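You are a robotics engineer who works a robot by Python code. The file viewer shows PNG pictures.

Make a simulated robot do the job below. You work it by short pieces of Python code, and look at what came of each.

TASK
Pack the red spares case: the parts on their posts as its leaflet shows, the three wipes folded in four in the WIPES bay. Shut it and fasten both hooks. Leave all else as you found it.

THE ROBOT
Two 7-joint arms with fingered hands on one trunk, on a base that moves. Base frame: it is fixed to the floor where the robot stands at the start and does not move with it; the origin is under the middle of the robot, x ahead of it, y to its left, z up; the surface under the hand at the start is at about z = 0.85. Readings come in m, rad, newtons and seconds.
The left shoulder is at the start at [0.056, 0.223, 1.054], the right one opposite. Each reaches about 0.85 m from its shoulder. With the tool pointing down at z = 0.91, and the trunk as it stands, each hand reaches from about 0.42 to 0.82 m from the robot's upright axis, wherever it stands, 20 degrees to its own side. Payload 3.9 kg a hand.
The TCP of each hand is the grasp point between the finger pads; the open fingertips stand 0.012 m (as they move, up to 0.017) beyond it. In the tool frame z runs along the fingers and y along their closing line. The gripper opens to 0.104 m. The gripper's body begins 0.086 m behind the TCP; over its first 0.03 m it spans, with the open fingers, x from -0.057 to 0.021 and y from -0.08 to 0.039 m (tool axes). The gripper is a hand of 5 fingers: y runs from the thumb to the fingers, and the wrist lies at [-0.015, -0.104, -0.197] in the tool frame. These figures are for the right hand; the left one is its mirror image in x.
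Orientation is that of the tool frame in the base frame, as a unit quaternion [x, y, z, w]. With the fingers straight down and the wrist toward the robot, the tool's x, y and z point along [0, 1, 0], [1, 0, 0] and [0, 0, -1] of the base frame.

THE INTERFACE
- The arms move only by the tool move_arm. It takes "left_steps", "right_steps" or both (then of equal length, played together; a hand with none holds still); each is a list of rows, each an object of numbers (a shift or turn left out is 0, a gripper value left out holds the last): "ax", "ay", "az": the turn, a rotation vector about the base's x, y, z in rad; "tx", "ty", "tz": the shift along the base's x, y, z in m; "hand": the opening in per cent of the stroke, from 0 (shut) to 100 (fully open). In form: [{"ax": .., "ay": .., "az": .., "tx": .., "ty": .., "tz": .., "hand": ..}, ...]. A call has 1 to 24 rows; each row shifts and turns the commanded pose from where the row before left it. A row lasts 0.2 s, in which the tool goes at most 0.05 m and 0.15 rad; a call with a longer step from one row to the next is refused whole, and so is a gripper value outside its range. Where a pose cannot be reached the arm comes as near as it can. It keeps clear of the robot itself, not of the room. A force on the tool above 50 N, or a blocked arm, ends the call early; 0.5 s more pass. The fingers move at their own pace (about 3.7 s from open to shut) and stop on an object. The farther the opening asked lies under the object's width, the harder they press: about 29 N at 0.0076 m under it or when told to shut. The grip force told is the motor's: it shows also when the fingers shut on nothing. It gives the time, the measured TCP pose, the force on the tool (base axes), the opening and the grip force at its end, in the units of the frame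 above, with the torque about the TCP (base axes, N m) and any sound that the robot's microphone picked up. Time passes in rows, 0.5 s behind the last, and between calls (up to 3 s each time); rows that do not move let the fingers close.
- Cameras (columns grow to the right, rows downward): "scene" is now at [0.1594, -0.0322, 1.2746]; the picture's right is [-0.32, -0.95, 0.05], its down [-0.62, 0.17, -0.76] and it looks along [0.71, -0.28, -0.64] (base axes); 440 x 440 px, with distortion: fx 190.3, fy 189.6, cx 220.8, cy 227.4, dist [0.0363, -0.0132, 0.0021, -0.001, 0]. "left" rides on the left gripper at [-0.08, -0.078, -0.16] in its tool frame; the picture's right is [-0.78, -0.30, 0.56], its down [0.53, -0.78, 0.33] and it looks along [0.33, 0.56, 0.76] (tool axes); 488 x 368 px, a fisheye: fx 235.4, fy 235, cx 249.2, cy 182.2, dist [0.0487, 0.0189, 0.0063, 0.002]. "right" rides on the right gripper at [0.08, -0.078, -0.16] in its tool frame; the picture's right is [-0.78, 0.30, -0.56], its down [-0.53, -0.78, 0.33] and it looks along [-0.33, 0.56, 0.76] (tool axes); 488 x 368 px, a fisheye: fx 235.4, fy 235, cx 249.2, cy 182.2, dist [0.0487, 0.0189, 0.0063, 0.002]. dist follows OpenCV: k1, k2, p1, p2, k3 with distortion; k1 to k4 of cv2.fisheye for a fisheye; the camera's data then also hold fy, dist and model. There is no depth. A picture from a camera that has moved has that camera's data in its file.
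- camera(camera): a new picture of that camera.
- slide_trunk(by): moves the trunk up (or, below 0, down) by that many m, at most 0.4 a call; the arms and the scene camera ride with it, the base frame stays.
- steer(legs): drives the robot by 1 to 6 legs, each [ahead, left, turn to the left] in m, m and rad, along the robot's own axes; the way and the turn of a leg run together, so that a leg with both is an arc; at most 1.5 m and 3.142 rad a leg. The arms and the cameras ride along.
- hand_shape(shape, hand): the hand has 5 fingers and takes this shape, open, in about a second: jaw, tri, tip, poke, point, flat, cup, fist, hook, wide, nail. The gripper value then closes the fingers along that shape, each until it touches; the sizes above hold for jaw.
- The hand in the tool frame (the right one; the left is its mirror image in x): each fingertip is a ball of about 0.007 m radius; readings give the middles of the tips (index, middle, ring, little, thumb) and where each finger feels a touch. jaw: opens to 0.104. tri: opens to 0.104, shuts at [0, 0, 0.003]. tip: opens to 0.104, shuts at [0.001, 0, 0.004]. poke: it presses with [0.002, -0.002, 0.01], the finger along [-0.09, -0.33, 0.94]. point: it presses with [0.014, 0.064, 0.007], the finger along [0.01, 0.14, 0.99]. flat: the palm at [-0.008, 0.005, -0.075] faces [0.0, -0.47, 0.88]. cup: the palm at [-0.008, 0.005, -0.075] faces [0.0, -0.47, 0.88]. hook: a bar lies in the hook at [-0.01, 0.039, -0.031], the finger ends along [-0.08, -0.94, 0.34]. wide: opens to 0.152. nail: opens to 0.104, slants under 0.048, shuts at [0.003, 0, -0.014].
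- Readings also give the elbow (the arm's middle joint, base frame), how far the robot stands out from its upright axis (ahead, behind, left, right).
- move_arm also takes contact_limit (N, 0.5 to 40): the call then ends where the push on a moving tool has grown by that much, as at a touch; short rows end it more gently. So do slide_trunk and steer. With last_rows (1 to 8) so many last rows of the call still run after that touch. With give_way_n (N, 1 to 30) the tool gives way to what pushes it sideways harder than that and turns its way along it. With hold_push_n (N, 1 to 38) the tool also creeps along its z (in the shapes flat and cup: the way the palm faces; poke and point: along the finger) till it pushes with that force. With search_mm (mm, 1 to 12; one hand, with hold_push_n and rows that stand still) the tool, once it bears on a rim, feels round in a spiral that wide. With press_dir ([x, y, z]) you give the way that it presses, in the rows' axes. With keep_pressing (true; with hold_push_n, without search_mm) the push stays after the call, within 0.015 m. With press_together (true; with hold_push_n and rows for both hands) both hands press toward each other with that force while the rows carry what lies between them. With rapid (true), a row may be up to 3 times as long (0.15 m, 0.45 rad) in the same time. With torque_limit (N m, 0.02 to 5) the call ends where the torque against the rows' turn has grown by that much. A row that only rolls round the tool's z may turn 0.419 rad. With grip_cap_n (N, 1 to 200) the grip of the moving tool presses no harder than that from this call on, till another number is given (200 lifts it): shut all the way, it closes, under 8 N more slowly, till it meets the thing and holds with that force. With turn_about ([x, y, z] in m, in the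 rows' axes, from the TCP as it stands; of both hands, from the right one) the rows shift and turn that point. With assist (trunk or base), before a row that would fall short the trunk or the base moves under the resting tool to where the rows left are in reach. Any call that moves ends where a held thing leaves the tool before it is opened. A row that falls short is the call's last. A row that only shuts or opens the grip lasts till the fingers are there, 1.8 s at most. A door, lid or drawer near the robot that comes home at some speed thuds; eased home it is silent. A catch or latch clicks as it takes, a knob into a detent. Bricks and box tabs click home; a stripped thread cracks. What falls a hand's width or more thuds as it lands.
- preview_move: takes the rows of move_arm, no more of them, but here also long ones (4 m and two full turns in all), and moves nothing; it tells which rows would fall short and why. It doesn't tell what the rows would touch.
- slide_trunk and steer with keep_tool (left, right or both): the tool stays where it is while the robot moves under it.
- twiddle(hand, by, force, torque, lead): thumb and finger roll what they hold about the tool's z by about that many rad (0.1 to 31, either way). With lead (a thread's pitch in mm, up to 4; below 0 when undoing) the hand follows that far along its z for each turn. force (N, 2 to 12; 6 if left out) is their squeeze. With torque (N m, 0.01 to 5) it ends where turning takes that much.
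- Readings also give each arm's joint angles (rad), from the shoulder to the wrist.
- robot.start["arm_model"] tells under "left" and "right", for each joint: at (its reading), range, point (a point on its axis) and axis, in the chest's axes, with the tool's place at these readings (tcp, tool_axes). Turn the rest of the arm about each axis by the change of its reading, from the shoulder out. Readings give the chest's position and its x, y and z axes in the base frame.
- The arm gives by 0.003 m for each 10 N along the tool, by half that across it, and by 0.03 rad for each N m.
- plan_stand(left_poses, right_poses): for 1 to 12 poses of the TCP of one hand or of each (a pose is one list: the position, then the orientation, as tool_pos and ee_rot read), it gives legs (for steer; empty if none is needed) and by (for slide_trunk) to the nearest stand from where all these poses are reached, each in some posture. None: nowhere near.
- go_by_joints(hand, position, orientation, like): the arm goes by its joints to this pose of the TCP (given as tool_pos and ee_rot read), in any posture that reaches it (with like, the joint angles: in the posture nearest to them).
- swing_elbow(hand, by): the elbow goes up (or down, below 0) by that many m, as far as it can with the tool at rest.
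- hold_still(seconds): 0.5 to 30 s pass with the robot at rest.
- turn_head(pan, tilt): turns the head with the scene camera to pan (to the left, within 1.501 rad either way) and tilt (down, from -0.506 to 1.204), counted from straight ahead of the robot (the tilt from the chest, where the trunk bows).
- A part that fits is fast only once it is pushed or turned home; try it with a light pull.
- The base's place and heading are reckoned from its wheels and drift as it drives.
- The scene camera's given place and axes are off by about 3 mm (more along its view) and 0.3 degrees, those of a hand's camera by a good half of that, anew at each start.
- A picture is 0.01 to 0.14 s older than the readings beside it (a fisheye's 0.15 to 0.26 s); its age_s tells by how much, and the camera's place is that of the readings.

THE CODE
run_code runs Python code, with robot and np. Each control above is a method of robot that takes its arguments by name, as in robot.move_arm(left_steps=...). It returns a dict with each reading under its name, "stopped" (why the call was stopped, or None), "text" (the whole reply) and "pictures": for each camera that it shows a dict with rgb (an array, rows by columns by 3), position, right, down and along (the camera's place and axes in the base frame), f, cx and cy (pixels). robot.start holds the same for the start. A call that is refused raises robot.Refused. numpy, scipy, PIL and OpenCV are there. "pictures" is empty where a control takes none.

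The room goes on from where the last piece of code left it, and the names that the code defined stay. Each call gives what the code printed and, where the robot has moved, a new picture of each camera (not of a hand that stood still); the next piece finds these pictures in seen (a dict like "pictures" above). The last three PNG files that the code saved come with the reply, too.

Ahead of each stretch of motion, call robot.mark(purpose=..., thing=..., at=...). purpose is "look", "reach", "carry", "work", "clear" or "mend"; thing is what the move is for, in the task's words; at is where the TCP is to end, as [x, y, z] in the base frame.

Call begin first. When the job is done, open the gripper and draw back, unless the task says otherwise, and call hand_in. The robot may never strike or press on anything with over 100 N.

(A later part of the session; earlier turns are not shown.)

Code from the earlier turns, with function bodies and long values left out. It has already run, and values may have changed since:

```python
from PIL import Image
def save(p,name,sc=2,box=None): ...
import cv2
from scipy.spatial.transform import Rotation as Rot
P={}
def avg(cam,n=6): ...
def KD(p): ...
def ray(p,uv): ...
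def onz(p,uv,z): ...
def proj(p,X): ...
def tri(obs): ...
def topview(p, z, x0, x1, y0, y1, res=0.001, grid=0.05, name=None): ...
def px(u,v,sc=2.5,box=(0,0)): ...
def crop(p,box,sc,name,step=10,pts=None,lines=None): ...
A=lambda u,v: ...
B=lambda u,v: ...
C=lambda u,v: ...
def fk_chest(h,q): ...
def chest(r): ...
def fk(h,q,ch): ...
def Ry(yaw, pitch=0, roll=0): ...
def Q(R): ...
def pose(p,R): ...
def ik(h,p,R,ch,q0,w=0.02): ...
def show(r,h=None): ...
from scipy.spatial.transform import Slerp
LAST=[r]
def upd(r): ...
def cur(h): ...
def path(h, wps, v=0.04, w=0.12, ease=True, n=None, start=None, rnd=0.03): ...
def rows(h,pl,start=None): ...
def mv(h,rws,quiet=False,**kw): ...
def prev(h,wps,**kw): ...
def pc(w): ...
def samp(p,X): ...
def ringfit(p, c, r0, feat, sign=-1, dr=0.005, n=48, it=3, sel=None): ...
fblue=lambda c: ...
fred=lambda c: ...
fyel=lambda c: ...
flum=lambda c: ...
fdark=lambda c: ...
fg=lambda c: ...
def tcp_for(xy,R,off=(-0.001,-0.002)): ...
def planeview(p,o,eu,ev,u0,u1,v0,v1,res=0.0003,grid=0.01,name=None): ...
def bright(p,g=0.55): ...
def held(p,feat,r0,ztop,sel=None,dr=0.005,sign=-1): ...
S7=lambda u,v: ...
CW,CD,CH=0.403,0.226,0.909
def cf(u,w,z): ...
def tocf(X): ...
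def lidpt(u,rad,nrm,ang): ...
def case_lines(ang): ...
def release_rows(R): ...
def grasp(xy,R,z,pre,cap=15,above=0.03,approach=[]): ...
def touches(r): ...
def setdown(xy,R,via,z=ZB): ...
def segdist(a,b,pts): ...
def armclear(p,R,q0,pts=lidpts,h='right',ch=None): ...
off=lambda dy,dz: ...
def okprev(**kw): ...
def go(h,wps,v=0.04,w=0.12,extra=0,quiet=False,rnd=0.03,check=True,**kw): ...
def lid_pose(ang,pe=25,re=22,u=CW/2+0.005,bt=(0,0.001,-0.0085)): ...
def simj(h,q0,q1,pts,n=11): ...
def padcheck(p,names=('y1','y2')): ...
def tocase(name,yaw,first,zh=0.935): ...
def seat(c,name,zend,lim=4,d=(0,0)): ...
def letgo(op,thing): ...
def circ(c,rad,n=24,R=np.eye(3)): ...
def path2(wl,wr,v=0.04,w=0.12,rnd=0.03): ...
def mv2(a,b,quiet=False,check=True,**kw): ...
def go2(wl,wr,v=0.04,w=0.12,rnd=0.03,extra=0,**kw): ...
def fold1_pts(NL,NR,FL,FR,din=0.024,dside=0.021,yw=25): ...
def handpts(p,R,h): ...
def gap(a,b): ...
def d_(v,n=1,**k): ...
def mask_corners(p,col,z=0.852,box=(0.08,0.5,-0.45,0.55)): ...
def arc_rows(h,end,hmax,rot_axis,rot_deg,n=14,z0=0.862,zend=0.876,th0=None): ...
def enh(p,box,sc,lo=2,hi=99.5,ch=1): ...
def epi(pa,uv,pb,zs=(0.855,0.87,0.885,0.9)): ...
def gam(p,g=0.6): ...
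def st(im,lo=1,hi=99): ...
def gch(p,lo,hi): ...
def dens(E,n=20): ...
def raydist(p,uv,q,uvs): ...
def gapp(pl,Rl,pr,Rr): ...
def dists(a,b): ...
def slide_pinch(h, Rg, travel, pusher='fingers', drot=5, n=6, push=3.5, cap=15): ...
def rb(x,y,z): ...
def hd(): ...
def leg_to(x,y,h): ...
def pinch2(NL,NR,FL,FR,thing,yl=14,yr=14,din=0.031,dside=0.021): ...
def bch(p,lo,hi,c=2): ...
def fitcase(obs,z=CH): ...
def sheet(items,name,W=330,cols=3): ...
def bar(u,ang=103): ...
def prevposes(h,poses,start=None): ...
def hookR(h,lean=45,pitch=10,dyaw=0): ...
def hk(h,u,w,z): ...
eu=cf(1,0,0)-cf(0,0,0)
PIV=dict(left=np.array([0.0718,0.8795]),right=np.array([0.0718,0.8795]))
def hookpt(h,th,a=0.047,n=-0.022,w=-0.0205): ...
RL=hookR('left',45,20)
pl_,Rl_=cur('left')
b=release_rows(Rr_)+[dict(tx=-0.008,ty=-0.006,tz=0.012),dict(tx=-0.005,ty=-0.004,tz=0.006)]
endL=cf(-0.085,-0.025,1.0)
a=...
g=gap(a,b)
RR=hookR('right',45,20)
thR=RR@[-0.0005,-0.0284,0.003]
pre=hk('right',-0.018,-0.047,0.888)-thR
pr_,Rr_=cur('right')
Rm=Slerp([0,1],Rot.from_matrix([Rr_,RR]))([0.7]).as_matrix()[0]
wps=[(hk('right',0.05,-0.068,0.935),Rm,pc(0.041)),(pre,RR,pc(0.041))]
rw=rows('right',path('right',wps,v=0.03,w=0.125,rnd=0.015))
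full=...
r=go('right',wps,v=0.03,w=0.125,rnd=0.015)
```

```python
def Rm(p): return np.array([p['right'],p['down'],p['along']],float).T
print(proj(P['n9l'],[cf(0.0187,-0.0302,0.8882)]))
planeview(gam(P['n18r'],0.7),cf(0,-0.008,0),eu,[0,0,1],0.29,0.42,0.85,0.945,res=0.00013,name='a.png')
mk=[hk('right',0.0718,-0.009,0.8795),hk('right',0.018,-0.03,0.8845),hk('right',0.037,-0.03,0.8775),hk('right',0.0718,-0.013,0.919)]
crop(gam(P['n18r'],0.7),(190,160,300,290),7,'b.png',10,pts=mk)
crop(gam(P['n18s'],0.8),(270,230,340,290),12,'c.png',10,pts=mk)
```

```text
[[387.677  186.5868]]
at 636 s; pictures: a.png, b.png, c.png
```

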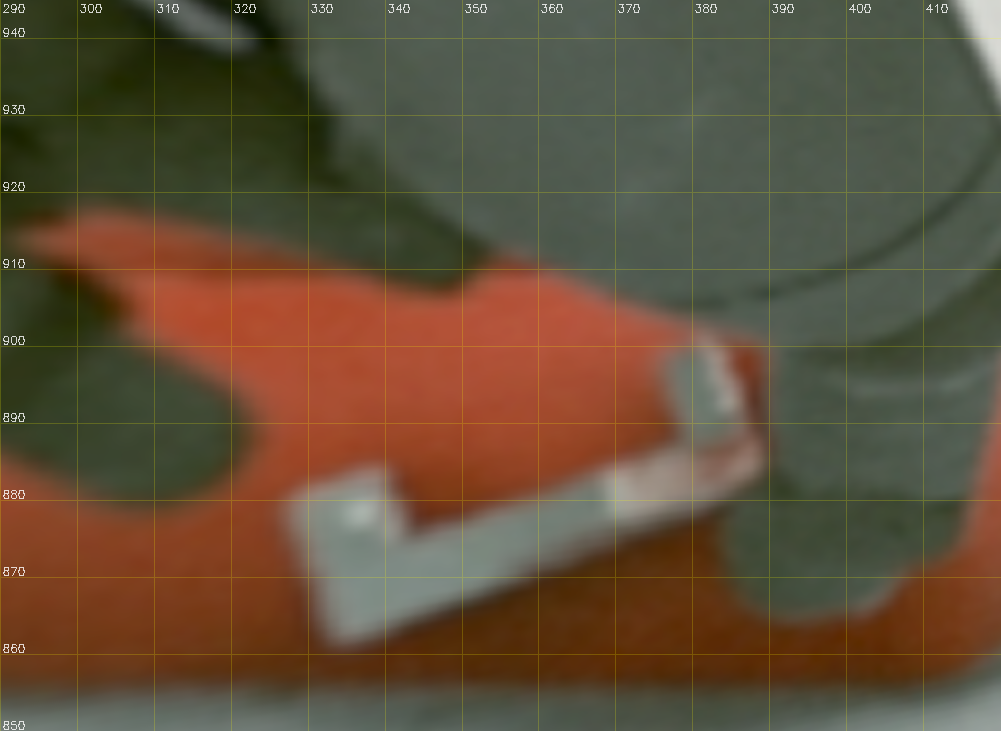

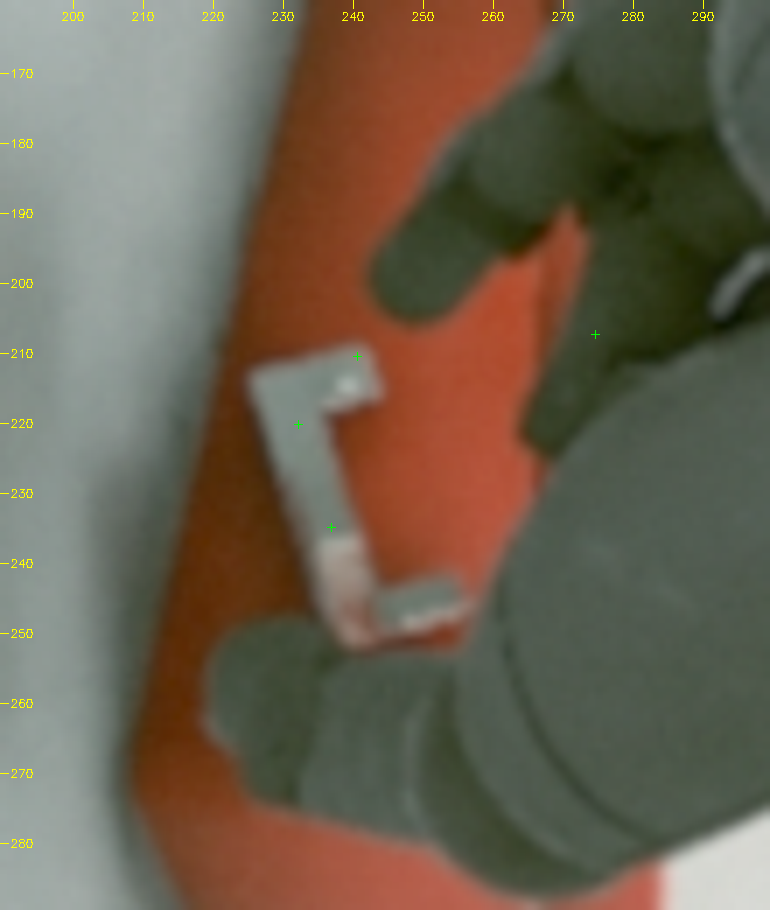

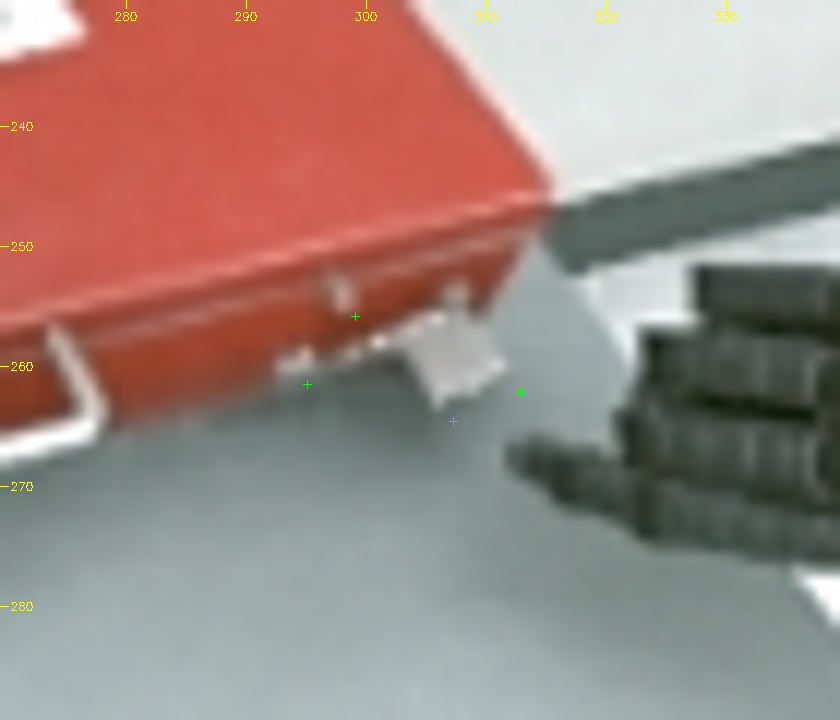

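```python
p,R=cur('right');ft=np.array(LAST[0]['right_fingertips']);ip=p+R@ft[0];tp=p+R@ft[4]
S,R_=P['n18s'],P['n18r']
print('index scene',proj(S,[ip]),'seen (313.3,267.6)','  right cam',proj(R_,[ip,tp]),'seen (249.3,199) (228,258)')
off=proj(S,[ip])[0]-[313.3,267.6]
for o in (np.zeros(2),off):
    print('pivot',np.round(tocf(tri([(S,np.array([294.7,259.3])+o),(R_,(239.3,214.6))])[0]),4),'nose',np.round(tocf(tri([(S,np.array([307.6,253.7])+o),(R_,(255,245))])[0]),4))
ims=[]
for k in ('n10l','n11l','n14l','n15l'):
    q=P[k];c=proj(q,[hk('right',0.05,-0.012,0.88)])[0]
    ims.append(cv2.resize(crop(gam(q,0.8),(int(c[0]-25),int(c[1]-25),int(c[0]+25),int(c[1]+25)),10,None,10,pts=mk[:3]),(500,500)))
Image.fromarray(np.vstack([np.hstack(ims[:2]),np.hstack(ims[2:])])).save('a.png')
```

```text
index scene [[315.2722 268.2818]] seen (313.3,267.6)   right cam [[252.0012 198.1251]
 [231.9048 255.6732]] seen (249.3,199) (228,258)
pivot [ 0.3333 -0.0019  0.8786] nose [ 0.3769 -0.0025  0.8991]
pivot [ 0.3379 -0.0067  0.8797] nose [ 0.3809 -0.0075  0.9   ]
at 636 s; pictures: a.png
```

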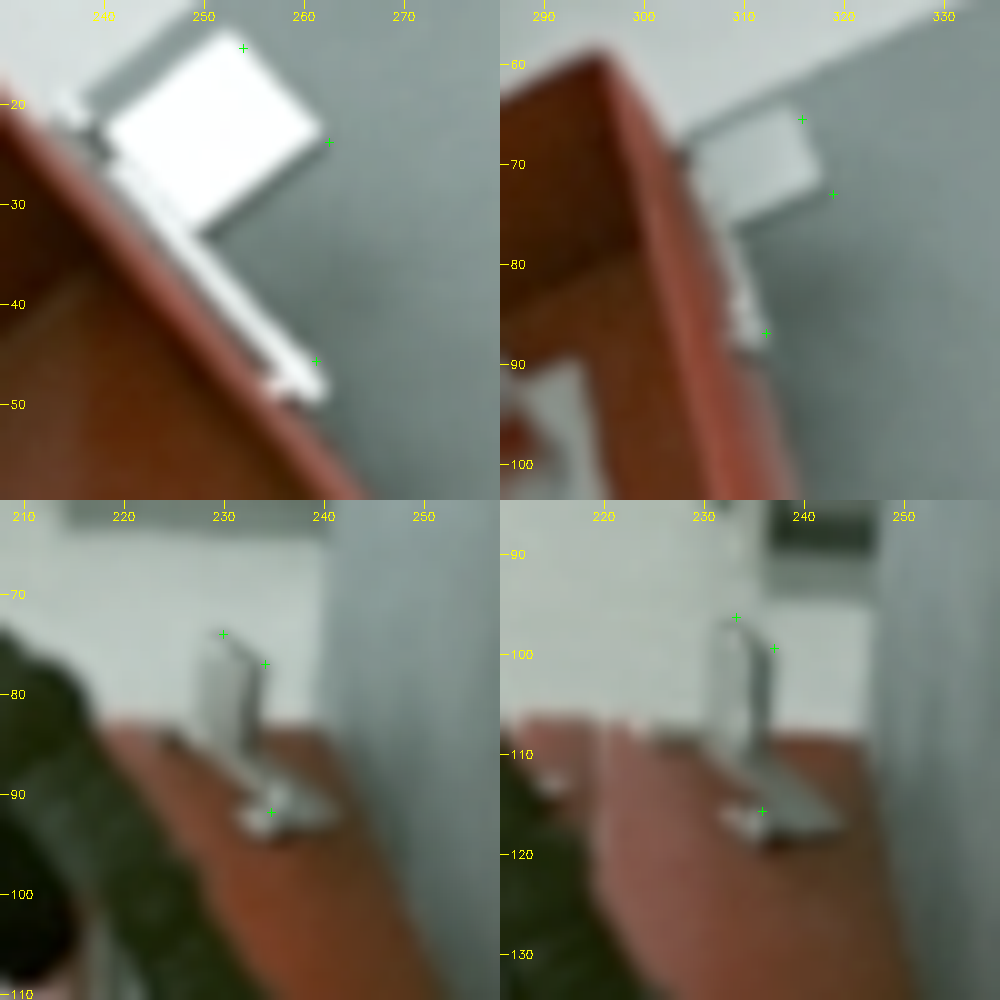

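```python
PIV['right']=np.array([CW-0.3345,0.8795]);thR=RR@[0.0003,-0.0278,0.0027];WH=-0.0185
wps=[(hk('right',0.004,-0.030,0.872)-thR,RR),(hookpt('right',14,w=WH)-thR,RR)]
r=go('right',wps,v=0.011,rnd=0.008,quiet=True);print(r['right_force'],r['stopped'])
assert np.linalg.norm(np.array(r['right_force'])-[0.1,-0.8,0.4])<3
robot.mark(purpose='work',thing='right hook: swing it over its pin',at=[float(x) for x in hookpt('right',95,0.043,w=WH)-thR])
ths=[19,25,31,37,43,49,55,61,67,73,78,83,87,90,93,96,99,102]
pl=[(hookpt('right',t,np.interp(t,[20,70],[0.046,0.043]),w=WH)-thR,RR,None) for t in ths]
rw=rows('right',pl);okprev(right_steps=rw)
r=mv('right',rw,contact_limit=7)
P['n19r']=avg('right',4);P['n19s']=avg('scene',4)
p,R=cur('right');tp=p+R@np.array(r['right_fingertips'][4]);print(tocf(tp))
crop(gam(P['n19r'],0.7),(140,150,320,320),4.5,'b.png',20,pts=[tp])
planeview(gam(P['n19r'],0.7),cf(0,-0.006,0),eu,[0,0,1],0.29,0.42,0.85,0.945,res=0.00015,name='a.png')
```

```text
[0.2, -1.0, 0.4] None
{'time': 642.0, 'stopped': None, 'right_tool_pos': [0.2547, -0.7175, 0.9343], 'right_ee_rot': [-0.082, 0.91, 0.163, 0.372], 'right_force': [-0.1, -3.7, 0.1], 'right_grip_width': 0.0425, 'right_gripper_force': 0.0, 'right_joint angles': [-0.712, 2.086, -0.459, 1.791, -2.396, -1.059, 2.634], 'right_elbow': [0.054, -0.865, 1.335]}
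  >> right_touch: [-, -, -, -, [0.0002, -0.0237, 0.0043]]
  >> right joints allow a turn about the tool's z of: [1.396, -1.745]
  >> stops so far: 1, the hardest at 61 N
[ 0.3517 -0.0169  0.9261]
at 642 s; pictures: scene, right, b.png, a.png
```

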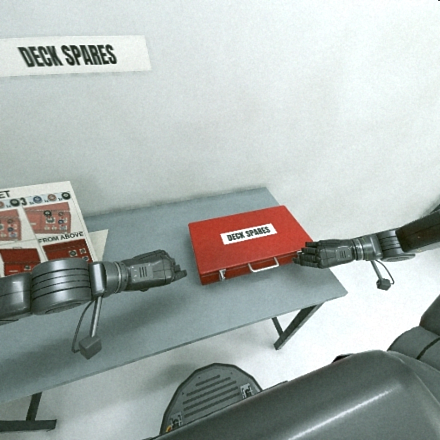

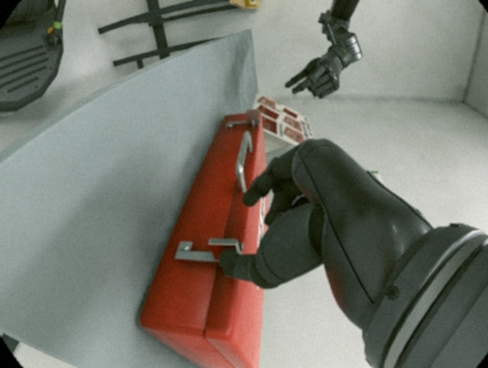

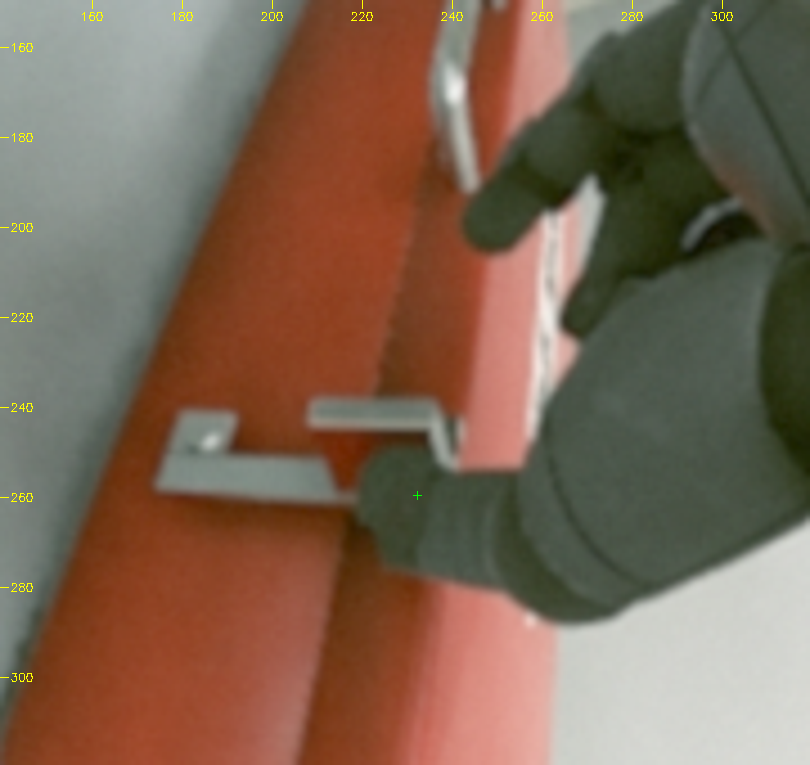

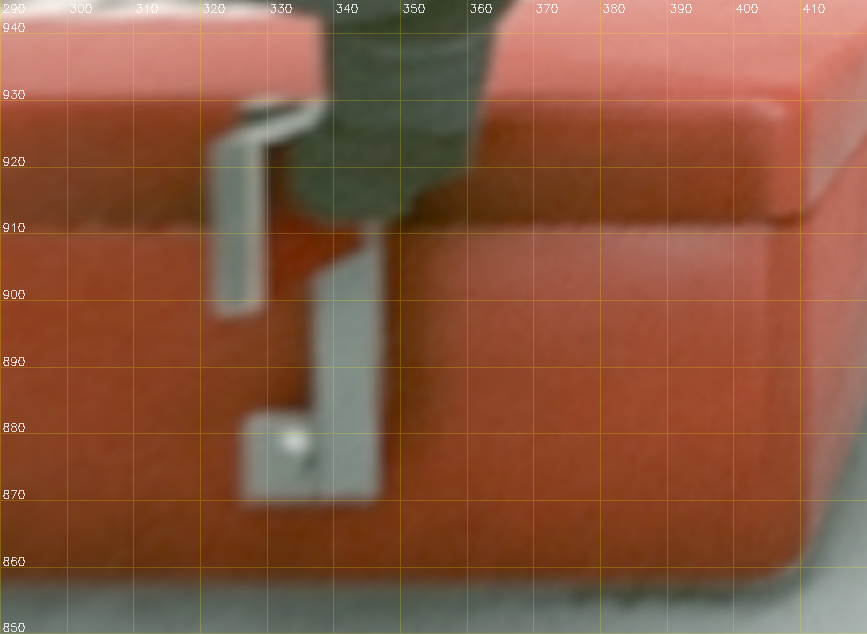

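```python
d=-eu*0.002
r=mv('right',d_(d,2)+[dict(tx=0.0)]*2,quiet=True);print(r['right_force'],r['right_grip_width'],[l for l in r['text'].split('\n') if 'sound' in l or 'click' in l])
P['n20r']=avg('right',4)
planeview(gam(P['n20r'],0.7),cf(0,-0.006,0),eu,[0,0,1],0.29,0.42,0.85,0.945,res=0.00015,name='a.png')
```

```text
[0.1, -6.3, 0.2] 0.0425 []
at 643 s; pictures: scene, a.png
```

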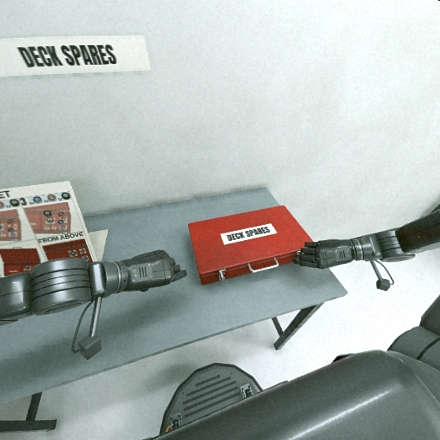

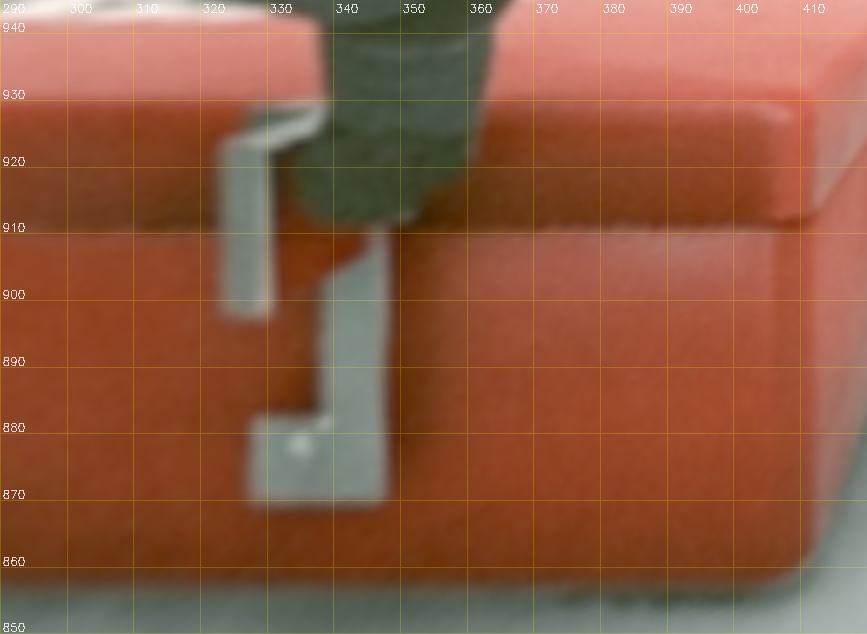

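```python
pr_,Rr_=cur('right');o0=cf(0,0,0)
endR=hk('right',-0.06,-0.07,1.0)
robot.mark(purpose='clear',thing='right hook',at=[float(x) for x in endR])
r=go('right',[(pr_+cf(0.012,-0.009,0.002)-o0,RR),(pr_+cf(0.035,-0.024,0.028)-o0,RR,pc(0.06)),(endR,hookR('right',40,15),pc(0.08))],v=0.025,rnd=0.01,extra=2)
P['n21r']=avg('right',5);P['n21s']=avg('scene',8);P['n21l']=avg('left',4)
i1=planeview(gam(P['n21r'],0.7),cf(0,-0.006,0),eu,[0,0,1],0.29,0.42,0.85,0.945,res=0.0002)
i2=planeview(gam(P['n21l'],0.7),cf(0,-0.008,0),eu,[0,0,1],-0.01,0.12,0.85,0.945,res=0.0002)
Image.fromarray(np.hstack([i2,i1[:i2.shape[0]]])).save('a.png')
crop(gam(P['n21s'],0.8),(180,195,330,300),7,'b.png',20)
crop(gam(P['n21r'],0.7),(130,80,330,300),4.5,'c.png',20)
```

```text
{'time': 645.7, 'stopped': None, 'right_tool_pos': [0.2168, -0.8552, 1.0007], 'right_ee_rot': [-0.061, 0.929, 0.132, 0.341], 'right_force': [0.3, -0.8, 0.3], 'right_grip_width': 0.0806, 'right_gripper_force': 0.1, 'right_joint angles': [-0.635, 2.244, -0.89, 1.525, -2.332, -1.522, 2.71], 'right_elbow': [0.063, -0.841, 1.379]}
  >> right joints allow a turn about the tool's z of: [0.698, -1.396]
  >> stops so far: 1, the hardest at 61 N
at 646 s; pictures: scene, right, a.png, b.png, c.png
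```

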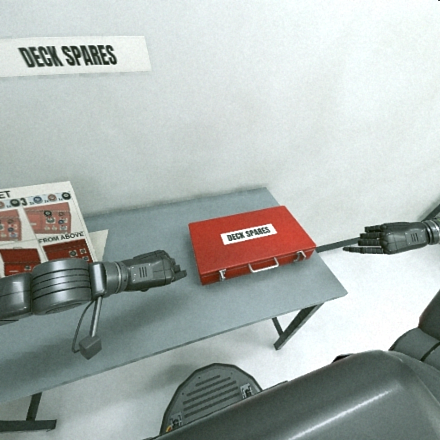

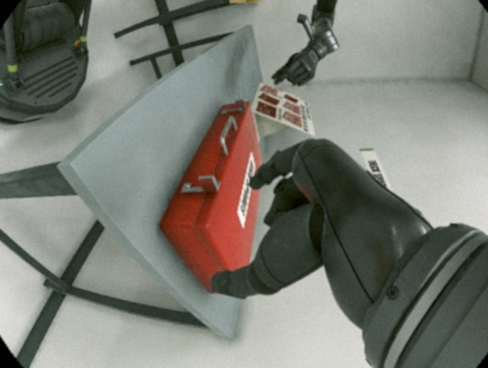

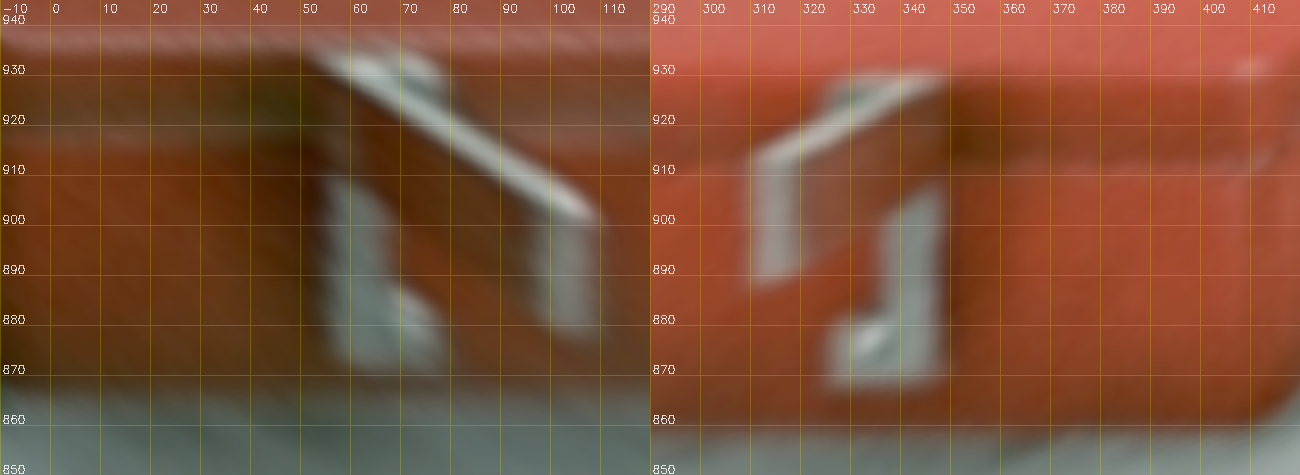

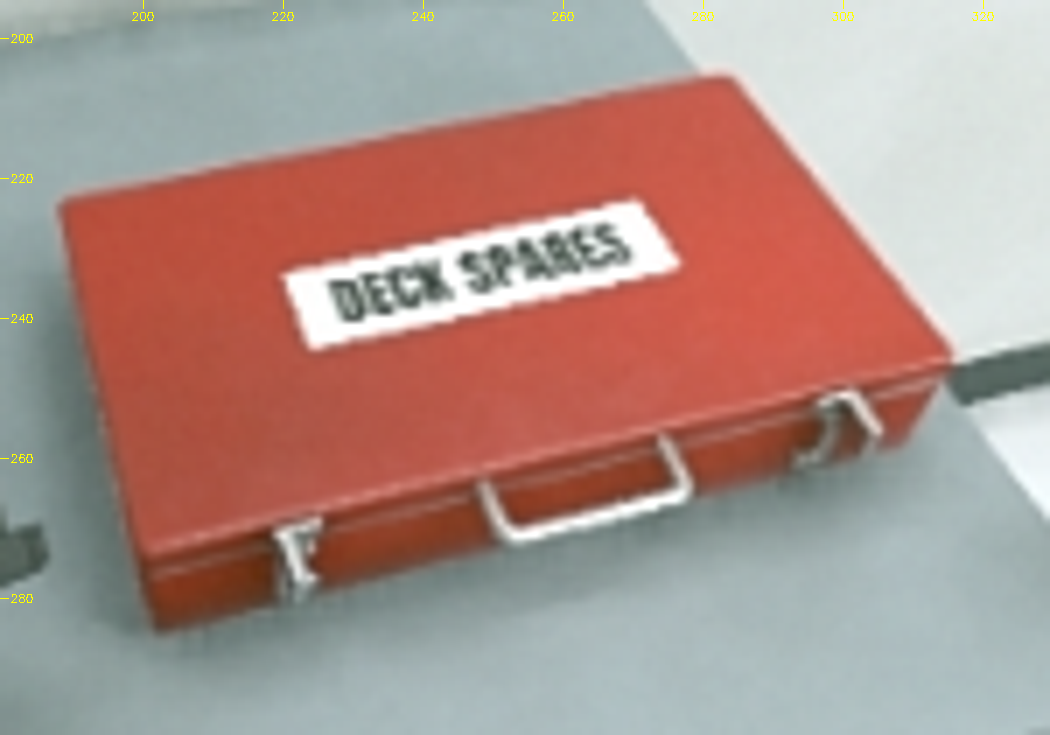

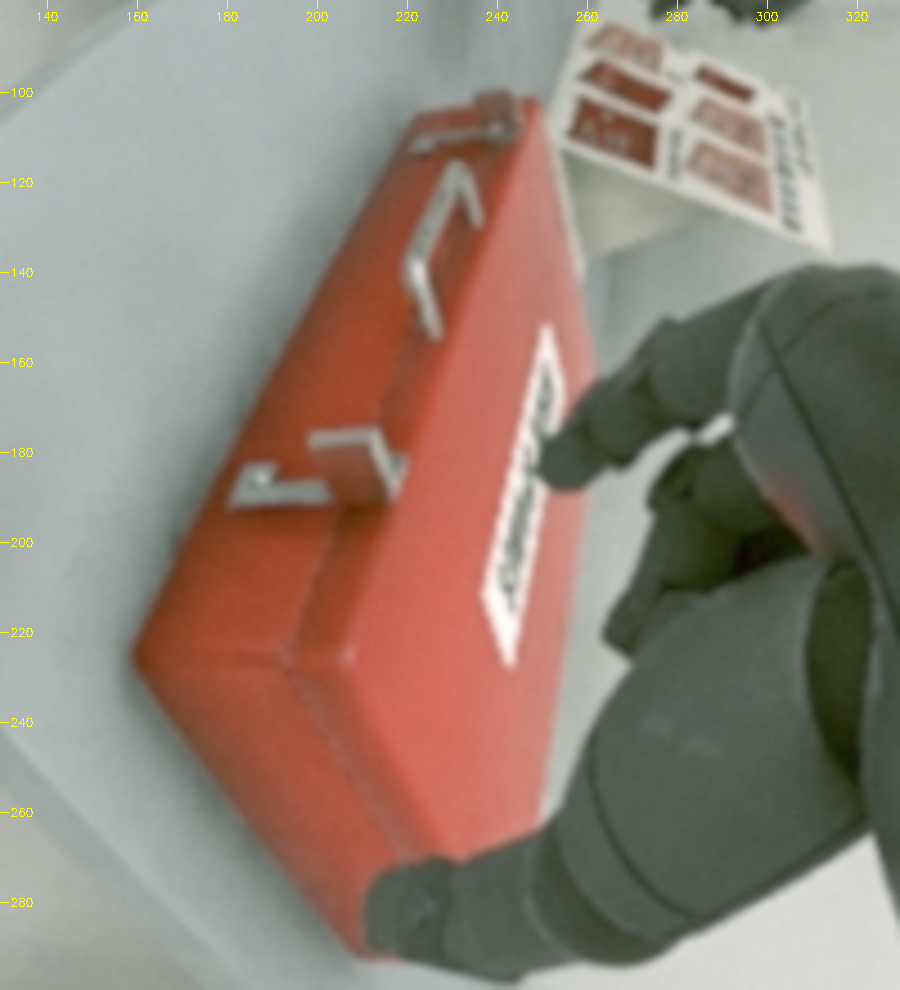

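```python
eL=cf(-0.15,-0.01,1.06);eR=hk('right',-0.085,-0.09,1.06)
robot.mark(purpose='clear',thing='red spares case',at=[float(x) for x in eR])
a,b=path2([(eL,hookR('left',15,5),100.0)],[(eR,hookR('right',36,15),100.0)],v=0.014,w=0.06)
print(len(a),gap(a,b).min())
r=mv2(a,b)
P['n22s']=avg('scene',6)
save(P['n22s'],'a.png',2.4)
```

```text
9 0.467
{'time': 647.9, 'stopped': None, 'left_tool_pos': [0.255, -0.2431, 1.0612], 'left_ee_rot': [0.99, 0.012, 0.132, 0.041], 'left_force': [0.0, 0.2, -0.4], 'left_grip_width': 0.0929, 'left_gripper_force': 0.1, 'left_joint angles': [1.73, 1.019, -1.691, 2.206, 1.77, -0.768, -0.572], 'left_elbow': [0.067, 0.142, 1.258], 'right_tool_pos': [0.1965, -0.8839, 1.0596], 'right_ee_rot': [-0.057, 0.942, 0.127, 0.304], 'right_force': [0.3, -0.9, 0.2], 'right_grip_width': 0.1033, 'right_gripper_force': 0.1, 'right_joint angles': [-0.553, 2.34, -1.051, 1.466, -2.36, -1.682, 2.82], 'right_elbow': [0.06, -0.822, 1.409]}
  >> left joints allow a turn about the tool's z of: [3.142, -0.873]
  >> right joints allow a turn about the tool's z of: [0.524, -1.047]
  >> stops so far: 1, the hardest at 61 N
at 652 s; pictures: scene, right, left, a.png
```

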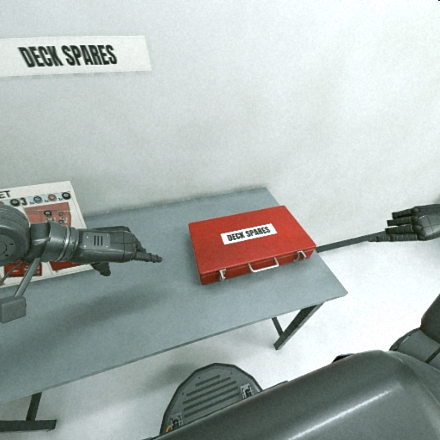

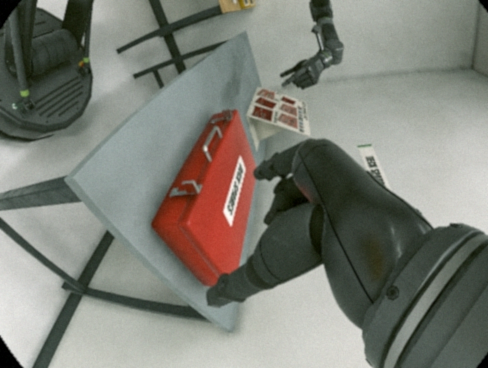

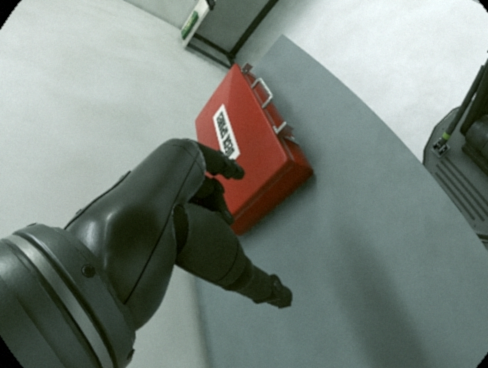

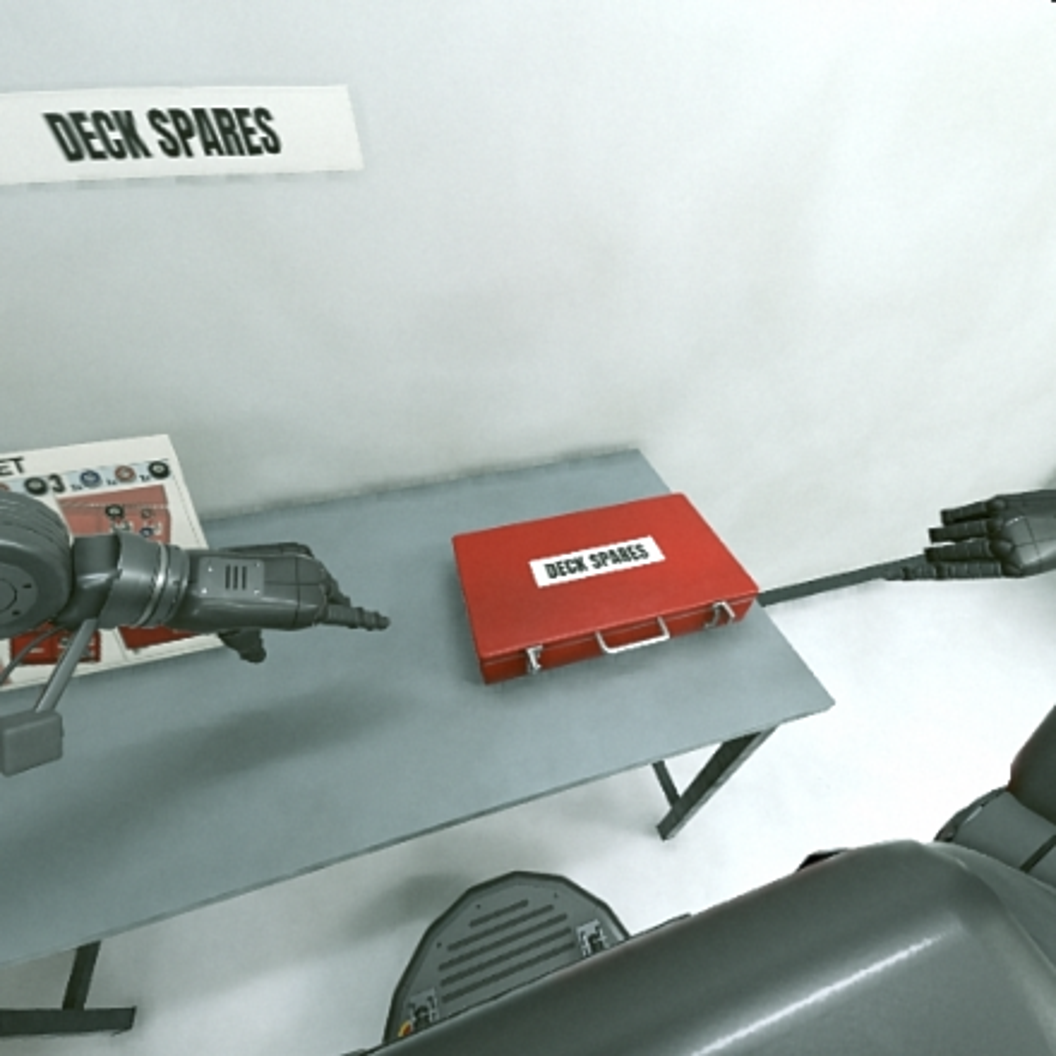

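Request:
hand_in()

```text
Handed in.
```

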